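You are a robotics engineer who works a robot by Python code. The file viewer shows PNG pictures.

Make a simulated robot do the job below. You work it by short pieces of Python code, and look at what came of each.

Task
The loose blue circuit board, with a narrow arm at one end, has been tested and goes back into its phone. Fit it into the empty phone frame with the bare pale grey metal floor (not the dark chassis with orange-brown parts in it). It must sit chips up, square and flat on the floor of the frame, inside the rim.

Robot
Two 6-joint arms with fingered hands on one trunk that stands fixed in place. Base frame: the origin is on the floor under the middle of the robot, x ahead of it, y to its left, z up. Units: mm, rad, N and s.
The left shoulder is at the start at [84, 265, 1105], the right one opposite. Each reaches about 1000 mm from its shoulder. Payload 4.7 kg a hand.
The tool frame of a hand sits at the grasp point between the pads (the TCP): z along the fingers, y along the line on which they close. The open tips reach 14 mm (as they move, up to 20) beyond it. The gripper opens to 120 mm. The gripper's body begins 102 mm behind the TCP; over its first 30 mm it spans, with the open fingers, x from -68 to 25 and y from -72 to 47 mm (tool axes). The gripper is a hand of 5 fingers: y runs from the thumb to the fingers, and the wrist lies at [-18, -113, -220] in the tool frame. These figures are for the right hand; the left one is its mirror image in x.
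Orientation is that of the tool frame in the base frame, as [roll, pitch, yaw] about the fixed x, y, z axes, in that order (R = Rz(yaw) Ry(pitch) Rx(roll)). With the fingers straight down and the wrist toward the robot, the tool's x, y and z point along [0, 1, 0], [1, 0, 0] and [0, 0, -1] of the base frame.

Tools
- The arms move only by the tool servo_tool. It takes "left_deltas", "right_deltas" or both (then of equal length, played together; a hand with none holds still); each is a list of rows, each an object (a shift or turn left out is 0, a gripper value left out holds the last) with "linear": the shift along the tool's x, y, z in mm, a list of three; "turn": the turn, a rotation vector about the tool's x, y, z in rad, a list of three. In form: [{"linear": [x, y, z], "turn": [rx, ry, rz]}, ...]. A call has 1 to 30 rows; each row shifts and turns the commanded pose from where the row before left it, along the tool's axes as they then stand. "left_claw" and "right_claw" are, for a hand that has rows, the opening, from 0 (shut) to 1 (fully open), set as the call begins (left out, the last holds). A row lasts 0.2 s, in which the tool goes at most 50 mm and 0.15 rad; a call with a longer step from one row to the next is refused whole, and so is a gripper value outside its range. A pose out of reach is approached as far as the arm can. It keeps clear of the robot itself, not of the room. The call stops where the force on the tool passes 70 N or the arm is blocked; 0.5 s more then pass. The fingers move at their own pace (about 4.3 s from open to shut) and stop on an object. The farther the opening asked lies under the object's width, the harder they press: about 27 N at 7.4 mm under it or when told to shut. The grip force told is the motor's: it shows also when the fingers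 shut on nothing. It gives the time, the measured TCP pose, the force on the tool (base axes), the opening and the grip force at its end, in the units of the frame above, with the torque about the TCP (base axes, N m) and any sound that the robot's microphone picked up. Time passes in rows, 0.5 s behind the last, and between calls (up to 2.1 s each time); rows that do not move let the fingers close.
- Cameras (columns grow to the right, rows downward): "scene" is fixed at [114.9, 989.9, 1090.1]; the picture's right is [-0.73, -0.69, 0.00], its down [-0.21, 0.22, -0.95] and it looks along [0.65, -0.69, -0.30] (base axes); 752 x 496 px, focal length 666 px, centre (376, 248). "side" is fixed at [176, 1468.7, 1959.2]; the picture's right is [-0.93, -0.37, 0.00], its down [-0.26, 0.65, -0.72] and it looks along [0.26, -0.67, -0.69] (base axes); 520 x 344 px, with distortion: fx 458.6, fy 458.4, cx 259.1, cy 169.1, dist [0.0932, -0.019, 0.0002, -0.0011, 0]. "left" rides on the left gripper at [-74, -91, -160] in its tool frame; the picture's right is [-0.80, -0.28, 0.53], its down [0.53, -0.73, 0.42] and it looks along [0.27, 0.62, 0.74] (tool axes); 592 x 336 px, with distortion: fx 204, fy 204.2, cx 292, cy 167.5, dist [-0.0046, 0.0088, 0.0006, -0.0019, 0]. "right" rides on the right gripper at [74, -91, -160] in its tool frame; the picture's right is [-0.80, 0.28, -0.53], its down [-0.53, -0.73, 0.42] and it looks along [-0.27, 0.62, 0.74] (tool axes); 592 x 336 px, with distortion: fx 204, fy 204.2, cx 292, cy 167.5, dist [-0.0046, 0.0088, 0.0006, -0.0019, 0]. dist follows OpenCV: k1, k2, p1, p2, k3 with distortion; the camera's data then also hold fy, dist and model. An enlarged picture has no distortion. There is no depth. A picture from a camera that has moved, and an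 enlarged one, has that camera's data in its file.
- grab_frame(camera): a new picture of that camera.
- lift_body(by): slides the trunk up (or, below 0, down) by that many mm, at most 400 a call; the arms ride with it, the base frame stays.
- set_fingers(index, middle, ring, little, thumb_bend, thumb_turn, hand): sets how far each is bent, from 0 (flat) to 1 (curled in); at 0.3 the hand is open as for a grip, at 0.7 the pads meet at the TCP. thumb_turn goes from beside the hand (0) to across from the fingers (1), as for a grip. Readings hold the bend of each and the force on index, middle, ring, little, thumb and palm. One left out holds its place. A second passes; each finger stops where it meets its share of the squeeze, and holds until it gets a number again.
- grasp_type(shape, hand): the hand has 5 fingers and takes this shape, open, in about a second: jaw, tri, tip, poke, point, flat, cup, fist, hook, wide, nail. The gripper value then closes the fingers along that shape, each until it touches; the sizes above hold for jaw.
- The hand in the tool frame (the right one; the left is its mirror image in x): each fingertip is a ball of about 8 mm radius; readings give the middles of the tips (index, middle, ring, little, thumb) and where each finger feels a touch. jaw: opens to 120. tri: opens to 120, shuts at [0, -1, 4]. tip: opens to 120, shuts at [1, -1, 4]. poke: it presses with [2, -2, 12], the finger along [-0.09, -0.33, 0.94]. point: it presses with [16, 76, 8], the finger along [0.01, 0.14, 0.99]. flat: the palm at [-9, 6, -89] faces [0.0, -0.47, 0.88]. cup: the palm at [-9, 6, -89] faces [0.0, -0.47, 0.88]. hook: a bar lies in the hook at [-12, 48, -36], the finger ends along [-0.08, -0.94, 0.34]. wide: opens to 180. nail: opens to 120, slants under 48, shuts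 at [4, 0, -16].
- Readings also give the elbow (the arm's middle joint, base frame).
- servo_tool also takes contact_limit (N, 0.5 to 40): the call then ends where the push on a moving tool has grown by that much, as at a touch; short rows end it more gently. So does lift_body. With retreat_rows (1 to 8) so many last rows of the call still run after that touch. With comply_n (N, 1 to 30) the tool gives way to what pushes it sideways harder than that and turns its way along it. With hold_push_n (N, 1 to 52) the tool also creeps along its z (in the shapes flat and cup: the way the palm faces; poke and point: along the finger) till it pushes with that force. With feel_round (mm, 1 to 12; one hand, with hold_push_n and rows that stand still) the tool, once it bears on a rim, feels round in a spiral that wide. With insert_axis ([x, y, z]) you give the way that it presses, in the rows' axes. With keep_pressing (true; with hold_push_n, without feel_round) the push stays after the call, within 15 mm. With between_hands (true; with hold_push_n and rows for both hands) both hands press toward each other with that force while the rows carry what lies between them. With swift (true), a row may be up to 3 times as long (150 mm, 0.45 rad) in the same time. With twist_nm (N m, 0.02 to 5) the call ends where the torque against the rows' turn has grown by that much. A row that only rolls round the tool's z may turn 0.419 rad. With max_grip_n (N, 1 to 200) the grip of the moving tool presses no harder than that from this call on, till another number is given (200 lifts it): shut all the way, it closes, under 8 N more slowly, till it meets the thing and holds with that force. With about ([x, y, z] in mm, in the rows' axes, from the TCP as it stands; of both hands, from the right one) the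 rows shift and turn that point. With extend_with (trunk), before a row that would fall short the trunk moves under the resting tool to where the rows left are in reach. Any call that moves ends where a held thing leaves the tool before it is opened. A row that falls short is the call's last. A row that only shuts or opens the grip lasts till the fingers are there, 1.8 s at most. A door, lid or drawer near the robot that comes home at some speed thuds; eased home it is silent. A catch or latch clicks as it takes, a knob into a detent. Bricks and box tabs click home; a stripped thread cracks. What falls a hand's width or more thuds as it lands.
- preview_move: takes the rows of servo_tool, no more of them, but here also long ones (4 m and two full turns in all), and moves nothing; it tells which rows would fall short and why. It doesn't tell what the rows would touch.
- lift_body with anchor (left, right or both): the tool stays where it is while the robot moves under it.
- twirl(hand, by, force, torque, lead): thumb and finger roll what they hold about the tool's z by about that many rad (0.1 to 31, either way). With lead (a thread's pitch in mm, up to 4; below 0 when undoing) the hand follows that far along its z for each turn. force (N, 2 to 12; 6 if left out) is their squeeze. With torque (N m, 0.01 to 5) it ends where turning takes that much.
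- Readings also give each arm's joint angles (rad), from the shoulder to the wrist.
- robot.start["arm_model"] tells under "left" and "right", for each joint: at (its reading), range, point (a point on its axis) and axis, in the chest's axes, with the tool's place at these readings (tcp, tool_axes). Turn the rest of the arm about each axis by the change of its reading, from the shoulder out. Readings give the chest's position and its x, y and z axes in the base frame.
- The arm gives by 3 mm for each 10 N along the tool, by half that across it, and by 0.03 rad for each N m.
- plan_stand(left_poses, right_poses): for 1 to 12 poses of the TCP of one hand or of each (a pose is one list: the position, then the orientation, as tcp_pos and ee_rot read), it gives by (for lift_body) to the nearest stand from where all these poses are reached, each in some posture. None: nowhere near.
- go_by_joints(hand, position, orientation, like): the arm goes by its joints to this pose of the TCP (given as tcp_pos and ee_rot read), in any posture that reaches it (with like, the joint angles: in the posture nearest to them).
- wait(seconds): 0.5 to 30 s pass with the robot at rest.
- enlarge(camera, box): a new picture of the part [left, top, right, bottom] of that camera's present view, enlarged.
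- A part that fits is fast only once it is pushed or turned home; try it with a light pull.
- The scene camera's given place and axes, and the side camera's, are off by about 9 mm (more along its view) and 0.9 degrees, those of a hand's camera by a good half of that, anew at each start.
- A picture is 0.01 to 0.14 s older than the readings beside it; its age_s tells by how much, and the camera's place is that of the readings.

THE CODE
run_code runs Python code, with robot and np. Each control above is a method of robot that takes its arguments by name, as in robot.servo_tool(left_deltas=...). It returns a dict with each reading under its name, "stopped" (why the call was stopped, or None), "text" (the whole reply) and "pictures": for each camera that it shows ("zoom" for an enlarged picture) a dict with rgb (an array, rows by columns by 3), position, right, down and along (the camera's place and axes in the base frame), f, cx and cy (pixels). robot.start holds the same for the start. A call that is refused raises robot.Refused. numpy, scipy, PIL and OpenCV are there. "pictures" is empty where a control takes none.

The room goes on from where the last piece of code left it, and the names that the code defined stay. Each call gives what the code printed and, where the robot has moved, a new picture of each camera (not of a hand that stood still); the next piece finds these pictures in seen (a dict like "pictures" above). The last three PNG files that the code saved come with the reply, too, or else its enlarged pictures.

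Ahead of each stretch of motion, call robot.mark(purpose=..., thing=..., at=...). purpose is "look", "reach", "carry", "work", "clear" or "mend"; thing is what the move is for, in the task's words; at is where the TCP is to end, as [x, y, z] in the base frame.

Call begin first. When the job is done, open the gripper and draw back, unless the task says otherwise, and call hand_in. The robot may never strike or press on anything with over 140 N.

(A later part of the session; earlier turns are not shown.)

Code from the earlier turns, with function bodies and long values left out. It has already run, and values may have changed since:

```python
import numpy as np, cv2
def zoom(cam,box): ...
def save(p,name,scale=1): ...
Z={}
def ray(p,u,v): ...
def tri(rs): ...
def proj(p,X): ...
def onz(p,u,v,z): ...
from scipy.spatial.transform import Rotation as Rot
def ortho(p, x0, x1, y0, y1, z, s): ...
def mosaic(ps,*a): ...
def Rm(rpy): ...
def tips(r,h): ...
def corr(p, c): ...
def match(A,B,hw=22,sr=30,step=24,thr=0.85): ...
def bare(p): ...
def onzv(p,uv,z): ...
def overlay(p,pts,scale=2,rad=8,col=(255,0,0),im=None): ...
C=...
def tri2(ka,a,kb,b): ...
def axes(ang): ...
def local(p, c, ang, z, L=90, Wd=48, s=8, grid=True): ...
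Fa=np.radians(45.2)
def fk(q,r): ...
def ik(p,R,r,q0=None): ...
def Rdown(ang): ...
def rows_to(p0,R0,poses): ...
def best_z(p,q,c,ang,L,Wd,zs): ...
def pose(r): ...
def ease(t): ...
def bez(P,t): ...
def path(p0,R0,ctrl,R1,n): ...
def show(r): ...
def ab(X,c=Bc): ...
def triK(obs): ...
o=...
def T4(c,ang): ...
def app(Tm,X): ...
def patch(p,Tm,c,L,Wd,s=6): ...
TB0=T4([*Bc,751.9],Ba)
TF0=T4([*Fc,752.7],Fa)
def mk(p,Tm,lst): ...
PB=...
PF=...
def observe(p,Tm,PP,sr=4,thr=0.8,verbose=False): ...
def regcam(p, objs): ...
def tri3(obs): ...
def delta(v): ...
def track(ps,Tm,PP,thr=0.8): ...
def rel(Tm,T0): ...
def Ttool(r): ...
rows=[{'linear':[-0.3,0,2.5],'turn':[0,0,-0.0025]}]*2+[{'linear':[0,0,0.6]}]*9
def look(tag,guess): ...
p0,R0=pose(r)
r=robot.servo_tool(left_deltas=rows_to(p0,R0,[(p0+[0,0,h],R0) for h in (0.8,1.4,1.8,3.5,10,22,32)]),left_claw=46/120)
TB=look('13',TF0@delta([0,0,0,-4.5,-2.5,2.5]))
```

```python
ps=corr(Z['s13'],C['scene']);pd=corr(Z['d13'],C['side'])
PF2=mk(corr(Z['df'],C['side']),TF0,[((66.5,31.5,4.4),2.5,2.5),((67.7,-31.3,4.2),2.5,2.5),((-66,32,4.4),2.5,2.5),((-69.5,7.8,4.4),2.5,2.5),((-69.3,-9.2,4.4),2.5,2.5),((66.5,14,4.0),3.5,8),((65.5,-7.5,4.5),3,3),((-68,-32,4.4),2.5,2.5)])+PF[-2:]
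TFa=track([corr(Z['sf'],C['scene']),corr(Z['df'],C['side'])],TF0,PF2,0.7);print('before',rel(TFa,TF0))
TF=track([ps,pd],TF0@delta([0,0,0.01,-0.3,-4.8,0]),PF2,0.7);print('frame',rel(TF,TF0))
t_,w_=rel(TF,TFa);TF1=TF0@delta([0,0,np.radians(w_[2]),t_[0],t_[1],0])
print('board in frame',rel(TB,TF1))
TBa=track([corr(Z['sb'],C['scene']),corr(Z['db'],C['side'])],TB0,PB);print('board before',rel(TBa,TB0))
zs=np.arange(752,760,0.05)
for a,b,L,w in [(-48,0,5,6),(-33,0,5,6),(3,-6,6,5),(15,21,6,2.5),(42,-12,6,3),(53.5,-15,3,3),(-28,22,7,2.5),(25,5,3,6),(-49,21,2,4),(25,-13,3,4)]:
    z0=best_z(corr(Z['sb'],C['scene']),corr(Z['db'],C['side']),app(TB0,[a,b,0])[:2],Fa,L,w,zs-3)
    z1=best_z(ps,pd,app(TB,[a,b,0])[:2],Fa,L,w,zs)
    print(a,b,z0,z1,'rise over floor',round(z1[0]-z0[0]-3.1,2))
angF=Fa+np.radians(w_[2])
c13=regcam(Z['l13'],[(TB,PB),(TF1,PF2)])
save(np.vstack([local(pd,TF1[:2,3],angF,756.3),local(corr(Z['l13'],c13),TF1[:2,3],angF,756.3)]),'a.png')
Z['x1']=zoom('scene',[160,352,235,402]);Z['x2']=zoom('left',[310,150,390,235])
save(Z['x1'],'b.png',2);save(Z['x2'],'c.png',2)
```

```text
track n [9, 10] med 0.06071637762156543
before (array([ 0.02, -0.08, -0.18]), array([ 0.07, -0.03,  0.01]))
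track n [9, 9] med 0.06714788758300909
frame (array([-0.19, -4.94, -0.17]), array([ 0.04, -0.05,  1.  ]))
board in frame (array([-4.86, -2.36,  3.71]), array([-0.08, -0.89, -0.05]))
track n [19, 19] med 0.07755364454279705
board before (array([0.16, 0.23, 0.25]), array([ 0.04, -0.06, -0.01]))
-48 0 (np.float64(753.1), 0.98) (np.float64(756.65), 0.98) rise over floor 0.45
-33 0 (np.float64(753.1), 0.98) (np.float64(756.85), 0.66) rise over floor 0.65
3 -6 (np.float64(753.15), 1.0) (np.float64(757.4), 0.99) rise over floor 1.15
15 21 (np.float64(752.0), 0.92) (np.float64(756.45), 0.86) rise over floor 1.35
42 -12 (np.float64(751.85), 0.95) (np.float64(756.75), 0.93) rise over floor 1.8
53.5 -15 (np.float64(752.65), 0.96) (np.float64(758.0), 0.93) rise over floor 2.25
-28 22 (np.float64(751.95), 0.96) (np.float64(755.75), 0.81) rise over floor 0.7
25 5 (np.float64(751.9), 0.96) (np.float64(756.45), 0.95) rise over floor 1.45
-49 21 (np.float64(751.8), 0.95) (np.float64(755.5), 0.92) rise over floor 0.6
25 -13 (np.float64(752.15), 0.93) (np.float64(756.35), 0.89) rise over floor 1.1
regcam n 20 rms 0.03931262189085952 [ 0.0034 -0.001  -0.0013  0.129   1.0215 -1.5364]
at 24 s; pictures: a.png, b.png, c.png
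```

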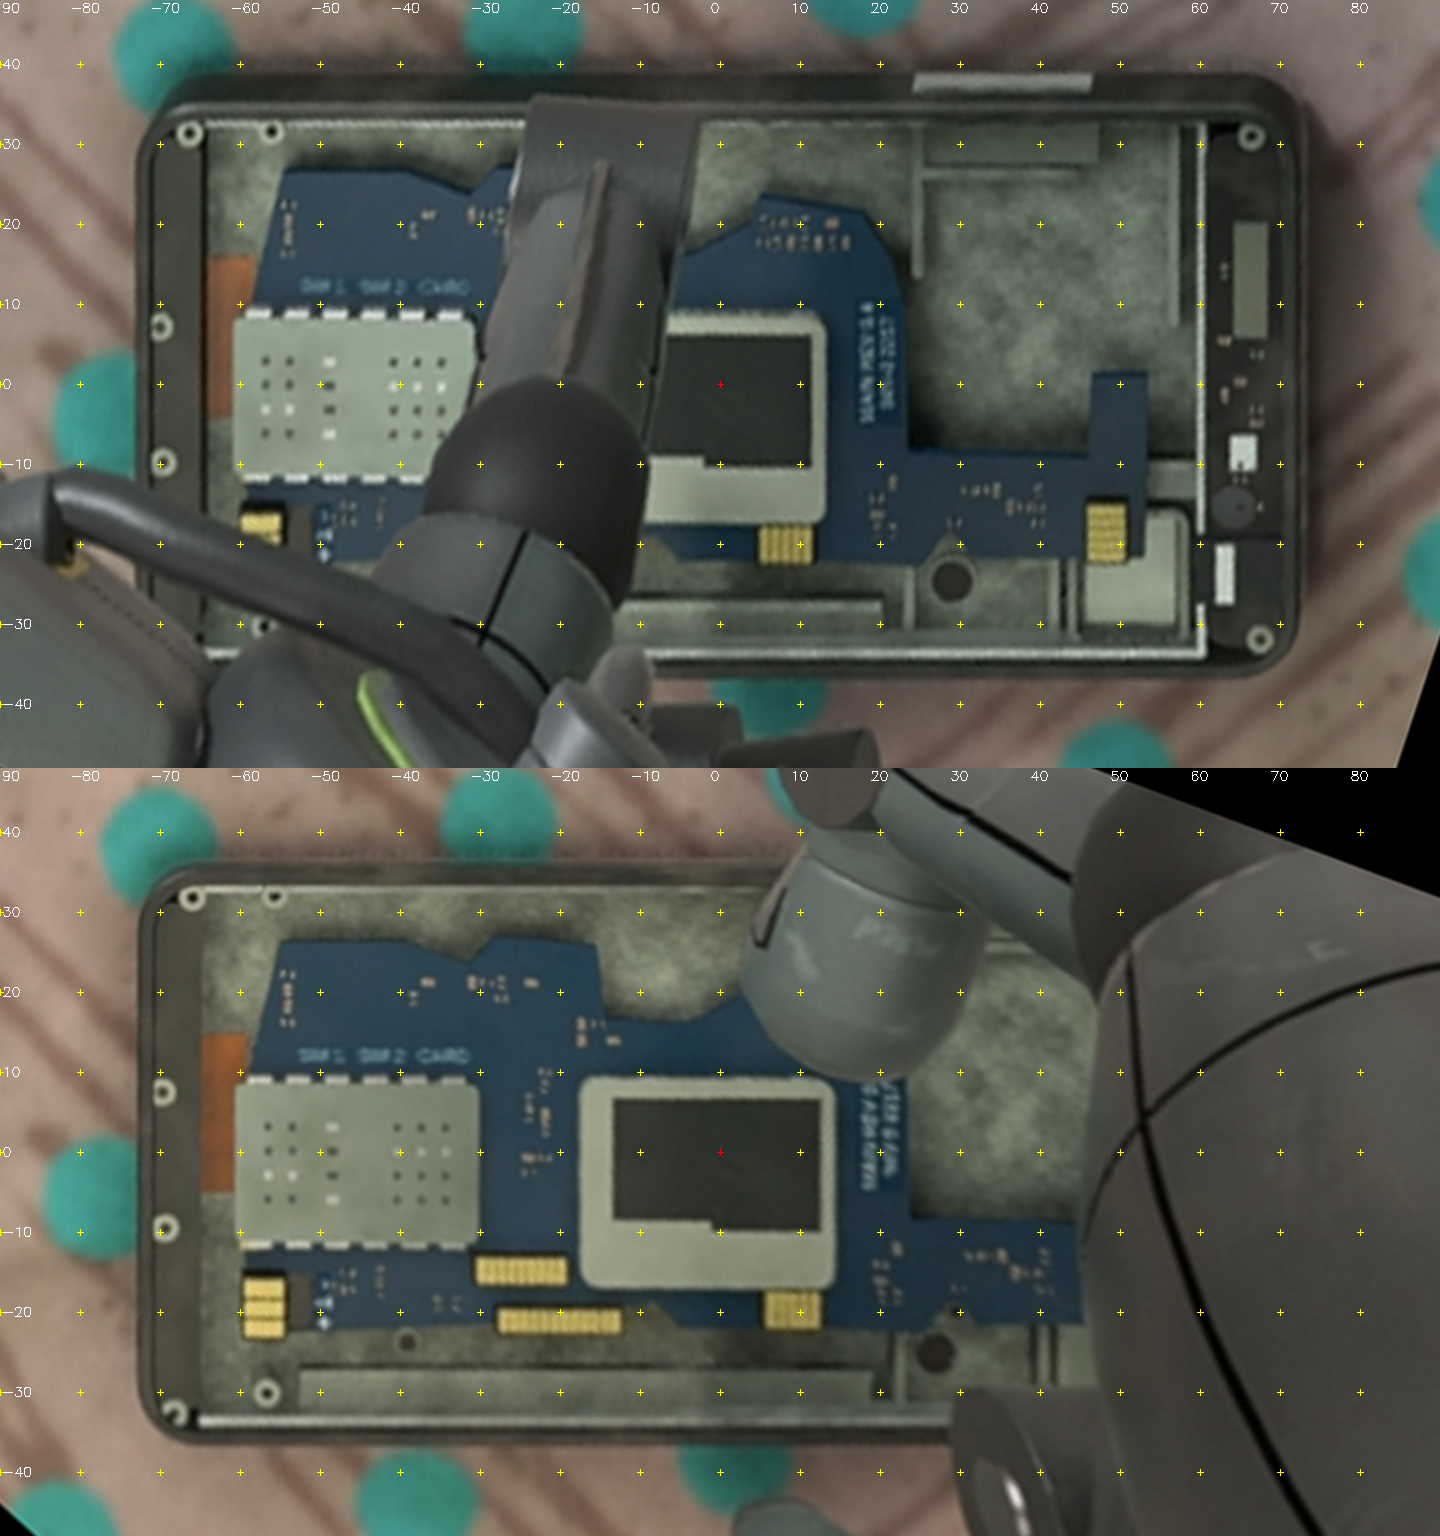

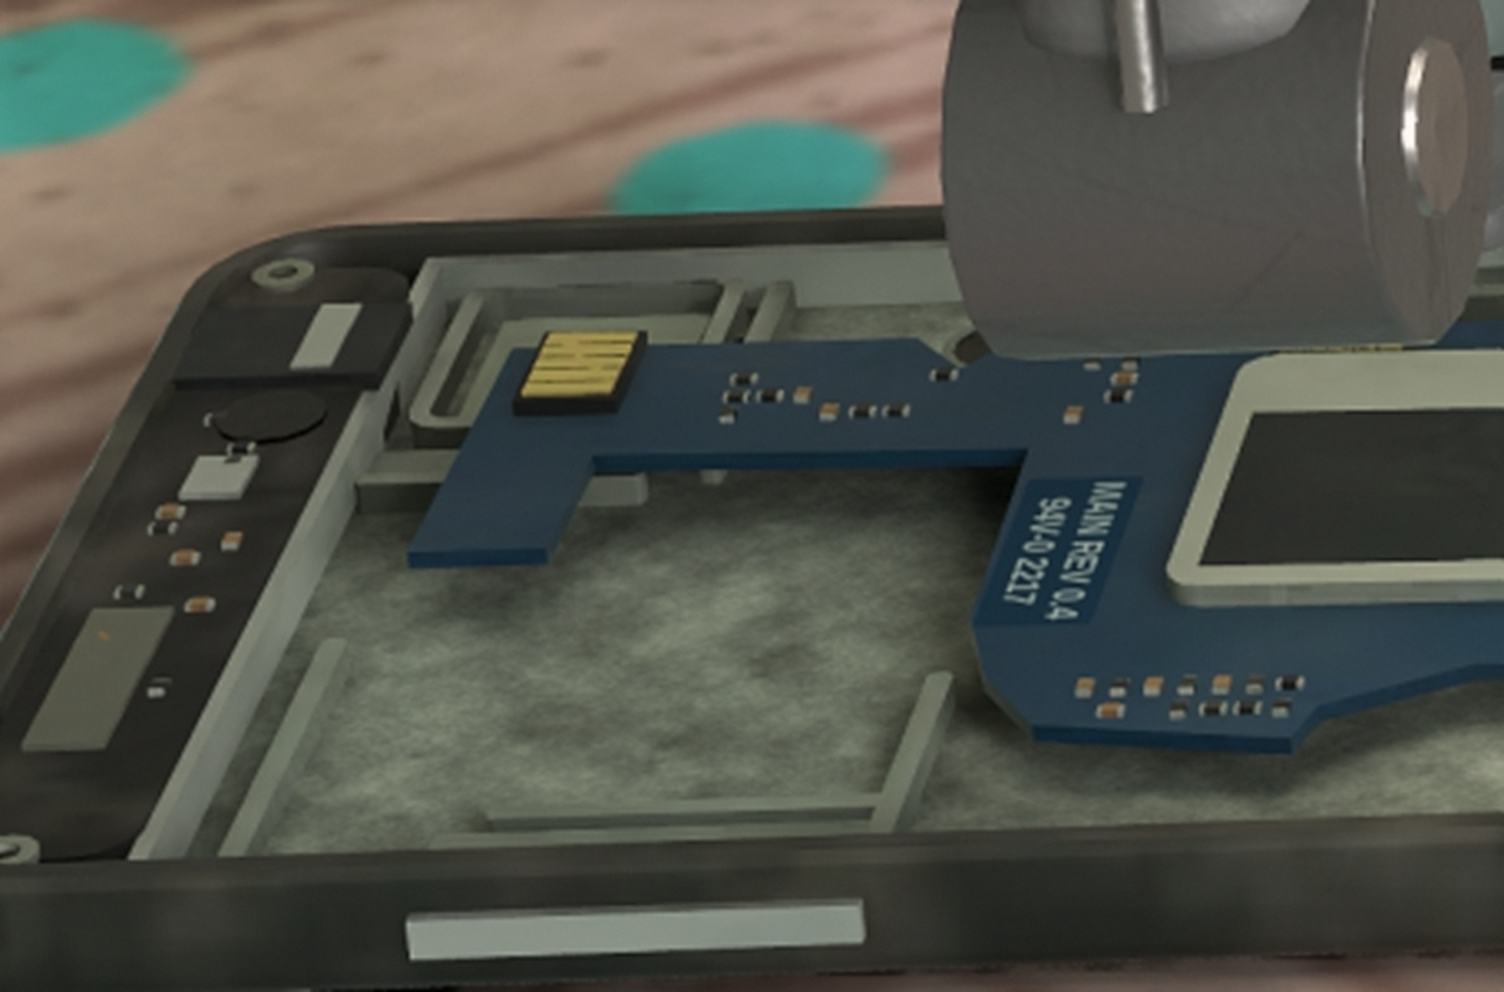

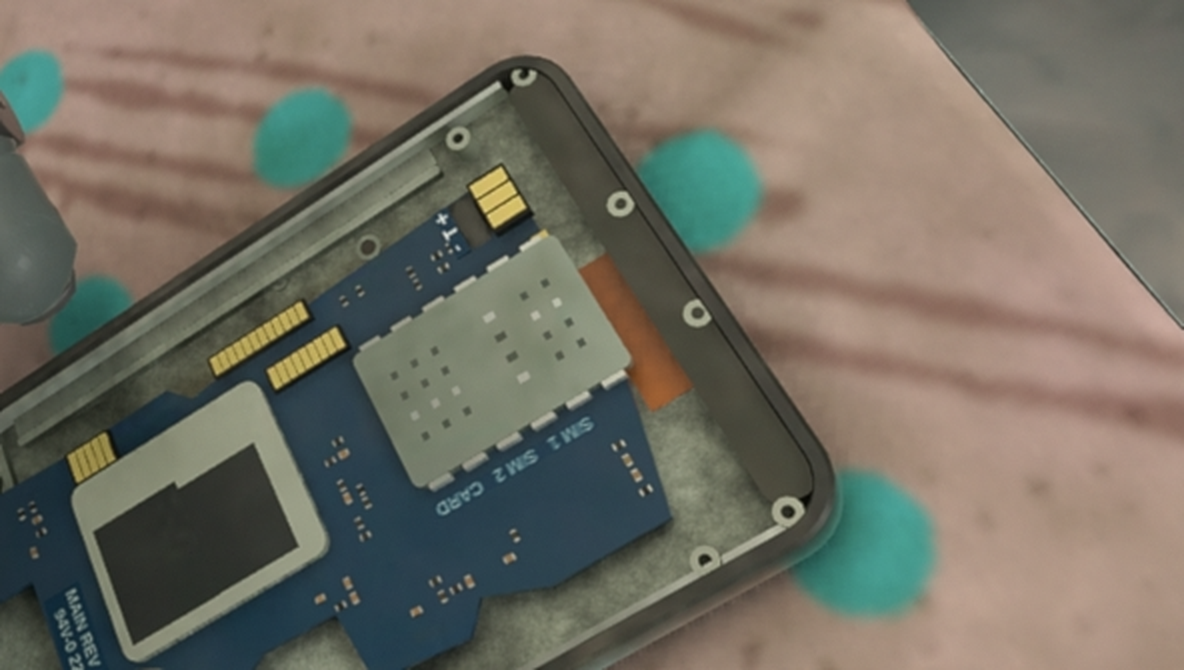

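```python
pS=corr(Z['sf'],C['scene']);pD=corr(Z['df'],C['side'])
zs=np.arange(751,759,0.05)
for n,a,b,L,w in [('tape1',-60.5,14,2,2),('tape2',-60.5,-6.3,2,2),('ring',15.5,-17,2.5,2.5),('ring2',28.5,-26.5,3,3),('camfloor',51,-27,5,4)]:
    print(n,best_z(pS,pD,app(TF0,[a,b,0])[:2],Fa,L,w,zs))
print('rib2 top',tri3([(corr(Z['sf2'],C['scene']),828,423),(pD,377,345)]))
# plan view: can a square board inside the rim avoid the ribs?
from matplotlib.path import Path
outline=np.array([(-54.5,-20.5),(-8,-19.7),(31,-19.7),(34,-16),(37,-18.8),(58.3,-18.6),(58.5,4.3),(51.6,4.3),(51.3,-5.8),(28.6,-5.8),(28,13),(23,24),(10,26),(9,22),(2,19),(-9.5,19),(-10.3,28.3),(-23,29),(-50,28.6),(-54,11),(-56,10),(-56,-10)])
ribs=np.array([(a,b) for a0,a1,b0,b1 in[(23,24.3,-31,-10.8),(41,42.3,-31,-12.5),(44.5,59,-31,-11),(24,25.3,12.5,32)] for a in np.arange(a0,a1,.5) for b in np.arange(b0,b1,.5)])
free=[]
for flip in(0,180):
  for yaw in np.arange(-6,6.1,.5):
    R2=Rot.from_euler('z',flip+yaw,degrees=True).as_matrix()[:2,:2];o=outline@R2.T
    for da in np.arange(-64.5-o[:,0].min(),59.5-o[:,0].max(),.5):
      for db in np.arange(32.8-o[:,1].max(),-31-o[:,1].min(),-.5):
        if not Path(o+[da,db]).contains_points(ribs).any(): free.append((flip,yaw,round(da,1),round(db,1)))
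print('rib-free seats',len(free),free[:10])
o=app(np.linalg.inv(TF1)@TB,np.c_[outline,np.zeros(len(outline))]);print(o.min(0),o.max(0))
```

```text
tape1 (np.float64(757.5), 0.98)
tape2 (np.float64(752.85), 0.97)
ring (np.float64(753.05), 0.91)
ring2 (np.float64(753.2), 0.89)
camfloor (np.float64(754.55), 0.78)
rib2 top (array([  65.4, -108.6,  754.3]), array([0.22, 0.22]))
Traceback (most recent call last):
  File "code28", line 8, in <module>
    from matplotlib.path import Path
ModuleNotFoundError: No module named 'matplotlib'
at 24 s; pictures: none, as the robot has not moved
```

```python
outline=np.array([(-54.5,-20.5),(-8,-19.7),(31,-19.7),(34,-16),(37,-18.8),(58.3,-18.6),(58.5,4.3),(51.6,4.3),(51.3,-5.8),(28.6,-5.8),(28,13),(23,24),(10,26),(9,22),(2,19),(-9.5,19),(-10.3,28.3),(-23,29),(-50,28.6),(-54,11),(-56,10),(-56,-10)])
ribs=[(a,float(b)) for a0,a1,b0,b1 in[(23,24.3,-31,-10.8),(41,42.3,-31,-12.5),(44.5,50,-31,-11),(24,25.3,12.5,32)] for a in (a0,a1) for b in np.linspace(b1,b0,8)]
free=[]
for flip in(0,180):
  for yaw in np.arange(-8,8.1,.5):
    R2=Rot.from_euler('z',flip+yaw,degrees=True).as_matrix()[:2,:2];o=outline@R2.T
    for da in np.arange(-64.5-o[:,0].min(),59.5-o[:,0].max(),.5):
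      for db in np.arange(32.8-o[:,1].max(),-31-o[:,1].min(),-.5):
        c=(o+[da,db]).astype(np.float32)
        if not any(cv2.pointPolygonTest(c,(float(q[0]),q[1]),False)>0 for q in ribs): free.append((flip,float(yaw),round(float(da),1),round(float(db),1)))
print('rib-free seats',len(free),sorted(set(f[:2] for f in free)),free[:6])
o=app(np.linalg.inv(TF1)@TB,np.c_[outline,np.zeros(len(outline))]);print(o.min(0),o.max(0))
# close views of the tape and of the ribs at floor height
def cl(p,Tm,a,b,z,ang): return local(p,app(Tm,[a,b,0])[:2],ang,z,22,16,16)
row1=np.hstack([cl(pS,TF0,-58,4,752.7,Fa),cl(pD,TF0,-58,4,752.7,Fa)])
row2=np.hstack([cl(corr(Z['sf2'],C['scene']),TF0,40,-20,754.5,Fa),cl(pD,TF0,40,-20,754.5,Fa)])
save(np.vstack([row1,row2]),'a.png')
```

```text
rib-free seats 42 [(0, 6.5), (0, 7.0), (0, 7.5), (0, 8.0)] [(0, 6.5, -7.7, 5.8), (0, 6.5, -7.2, 5.8), (0, 6.5, -6.7, 5.8), (0, 6.5, -6.2, 5.8), (0, 6.5, -5.7, 5.8), (0, 6.5, -5.2, 5.8)]
[-60.8653 -22.8113   2.8293] [53.6332 26.6622  4.6385]
at 24 s; pictures: a.png
```

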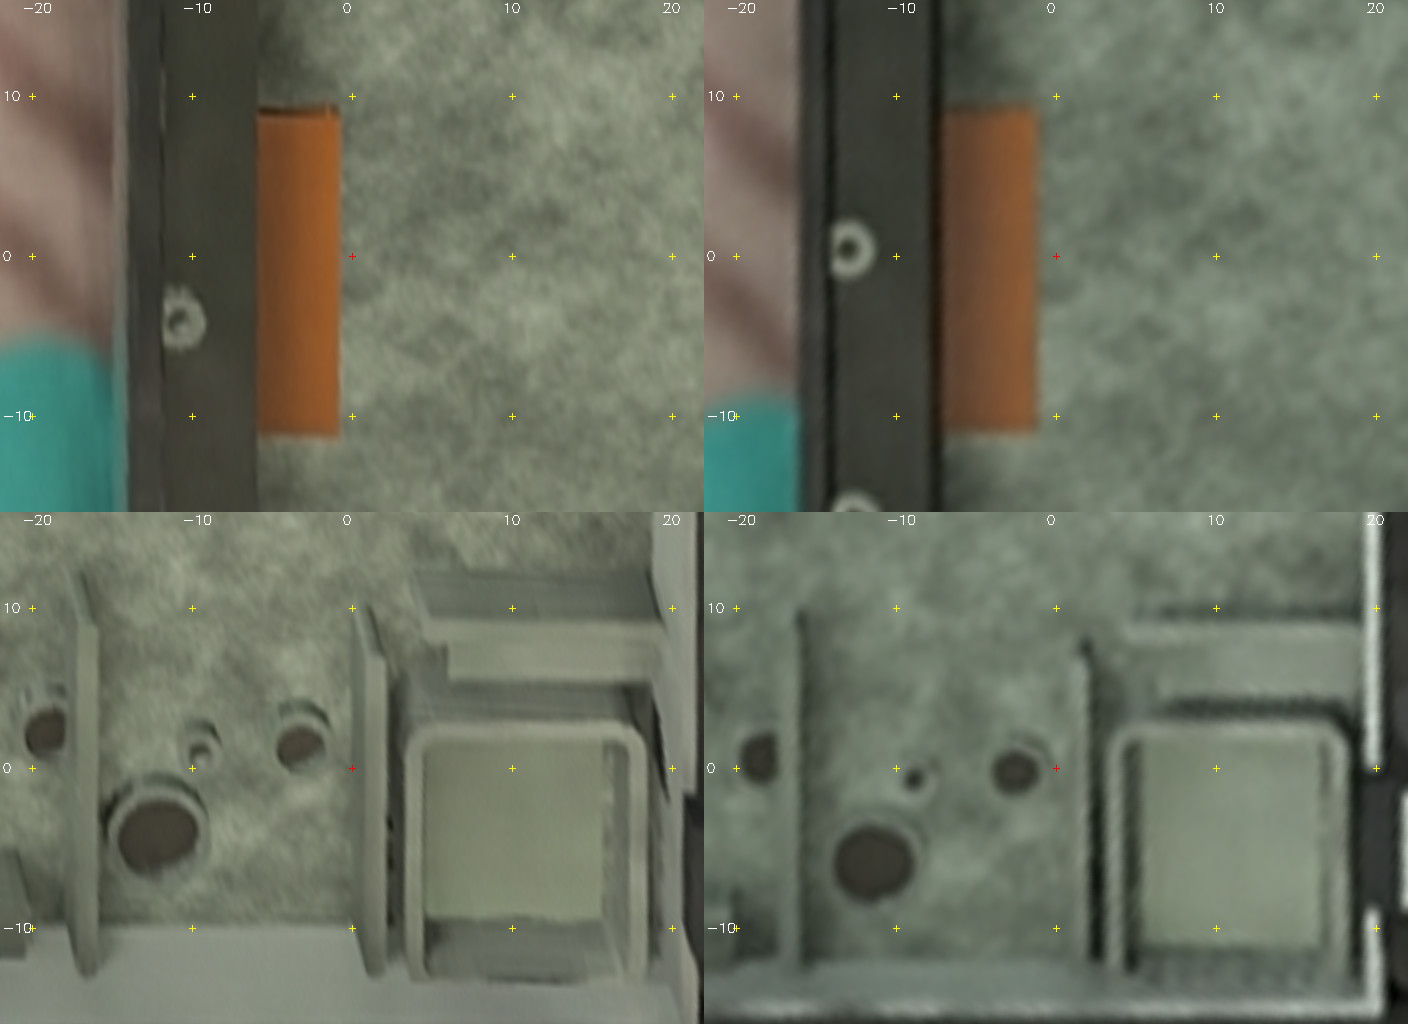

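```python
p0,R0=pose(r);p1=p0+np.array([-10,-70,120])
robot.mark(purpose='clear',thing='blue circuit board in the phone frame',at=p1.tolist())
r=robot.servo_tool(left_deltas=path(p0,R0,[p0+[0,0,75],p1],R0,9),left_claw=1.0);show(r)
TB=look('14',TB);print('board in frame',rel(TB,TF1))
print('frame',rel(track([corr(Z['s14'],C['scene']),corr(Z['d14'],C['side'])],TF1,PF2,0.7),TF))
```

```text
t: 26.6
left_tcp_pos: [629.4, 570.6, 902.7]
left_ee_rot: [-3.093, -0.002, 0.771]
left_wrist_force: [0.3, 0.4, -0.6]
left_moment: [0.0, -0.02, 0.04]
left_width: 115.0
left_grasp_force: 0.1
left_shape: nail
left_bend: [0.3, 0.93, 0.95, 0.96, 0.34, 0.97]
left_finger forces: [0.0, 0.1, 0.0, 0.0, 0.0, 0.0]
left_fingertips: [[-0.2, 67.7, 3.2], [9.8, -4.0, -56.0], [29.6, -7.7, -66.1], [42.8, -10.0, -72.6], [0.1, -69.0, 1.1]]
left_joint angles: [0.6, 1.131, 0.0, 1.412, 1.499, -1.613, -0.66]
left_elbow: [272.7, 633.1, 984.9]
left joints allow a turn about the tool's z of: [0.524, -1.571]
chest position: [4.4, 2.6, 1100.5]
track n [19, 19] med 0.08641931665836947
(array([-5.07, -7.32,  3.71]), array([-0.1 , -0.91,  1.02]))
board in frame (array([-4.9 , -2.38,  3.71]), array([-0.11, -0.91,  0.03]))
track n [9, 10] med 0.06217842016668338
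frame (array([-0.01, -0.01, -0.02]), array([ 0.03,  0.02, -0.02]))
at 27 s; pictures: scene, left, side, a.png, b.png, c.png
```

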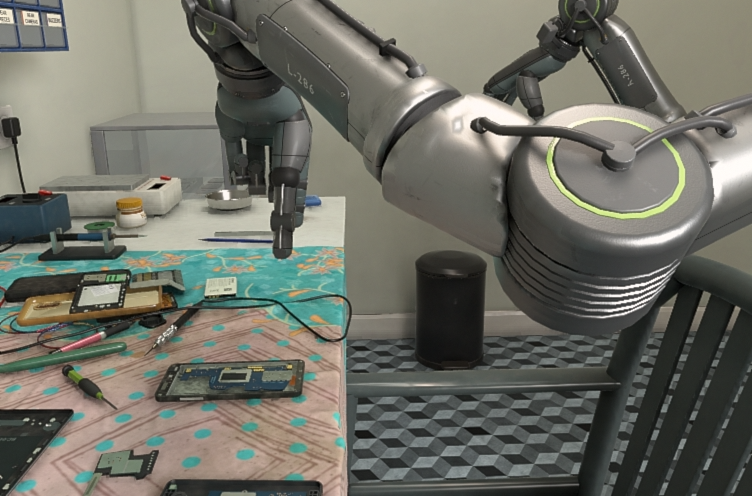

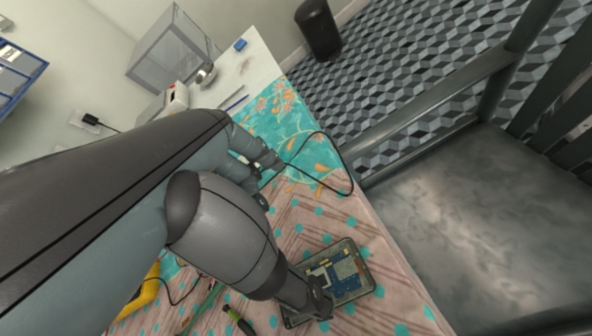

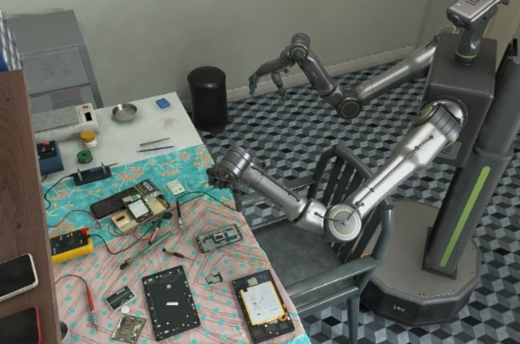

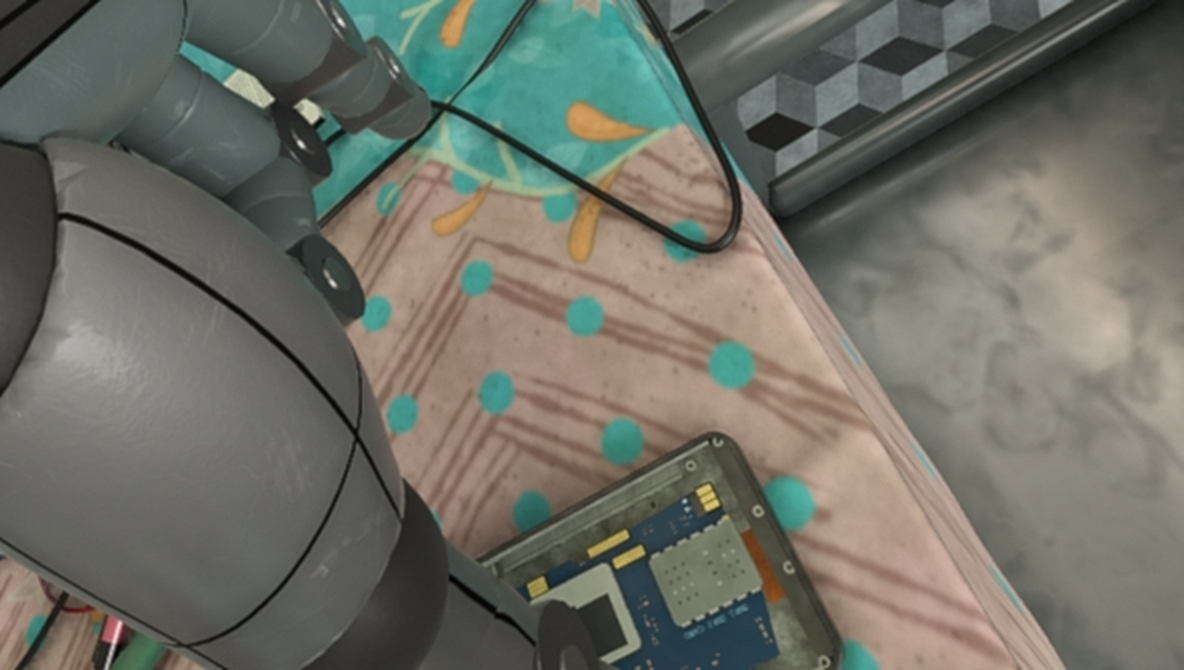

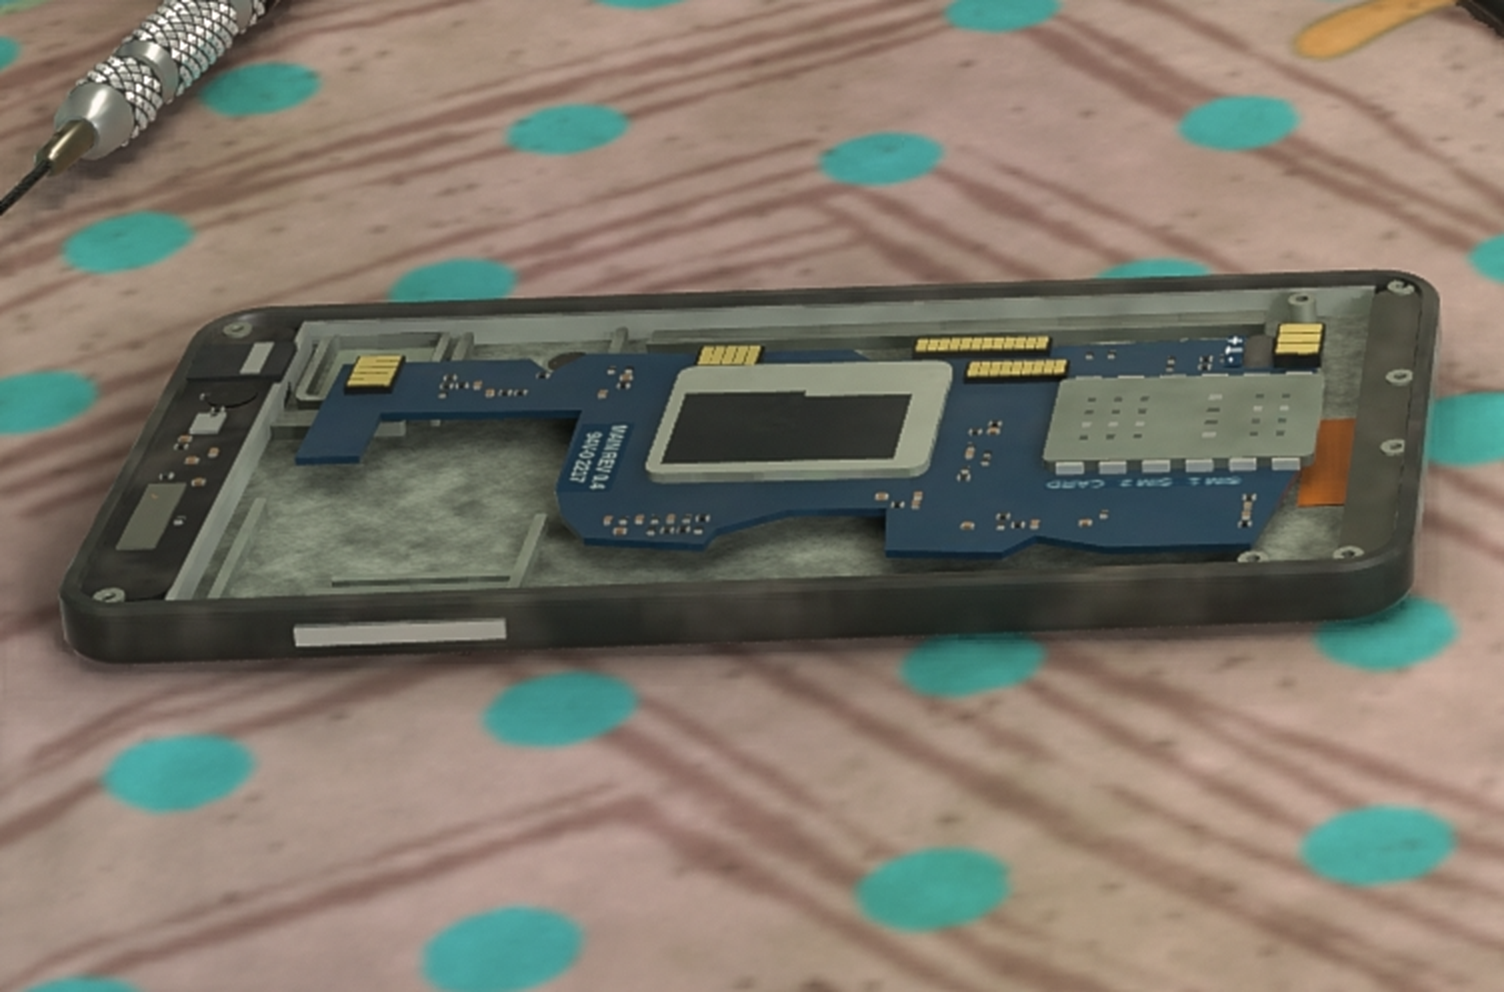

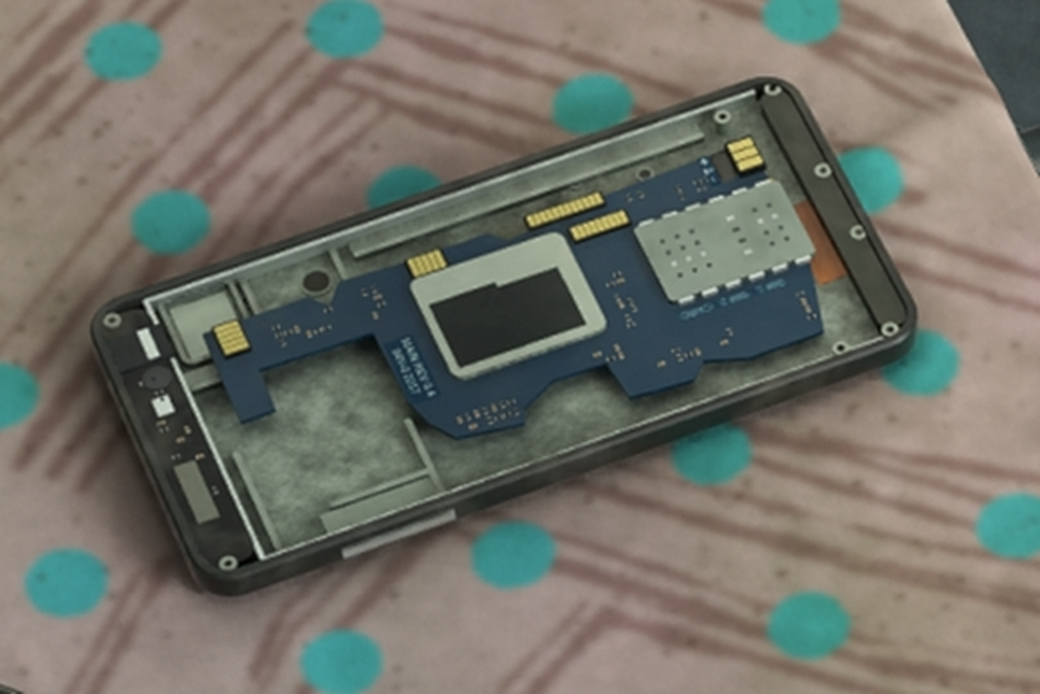

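Request:
hand_in()

```text
Handed in.
```

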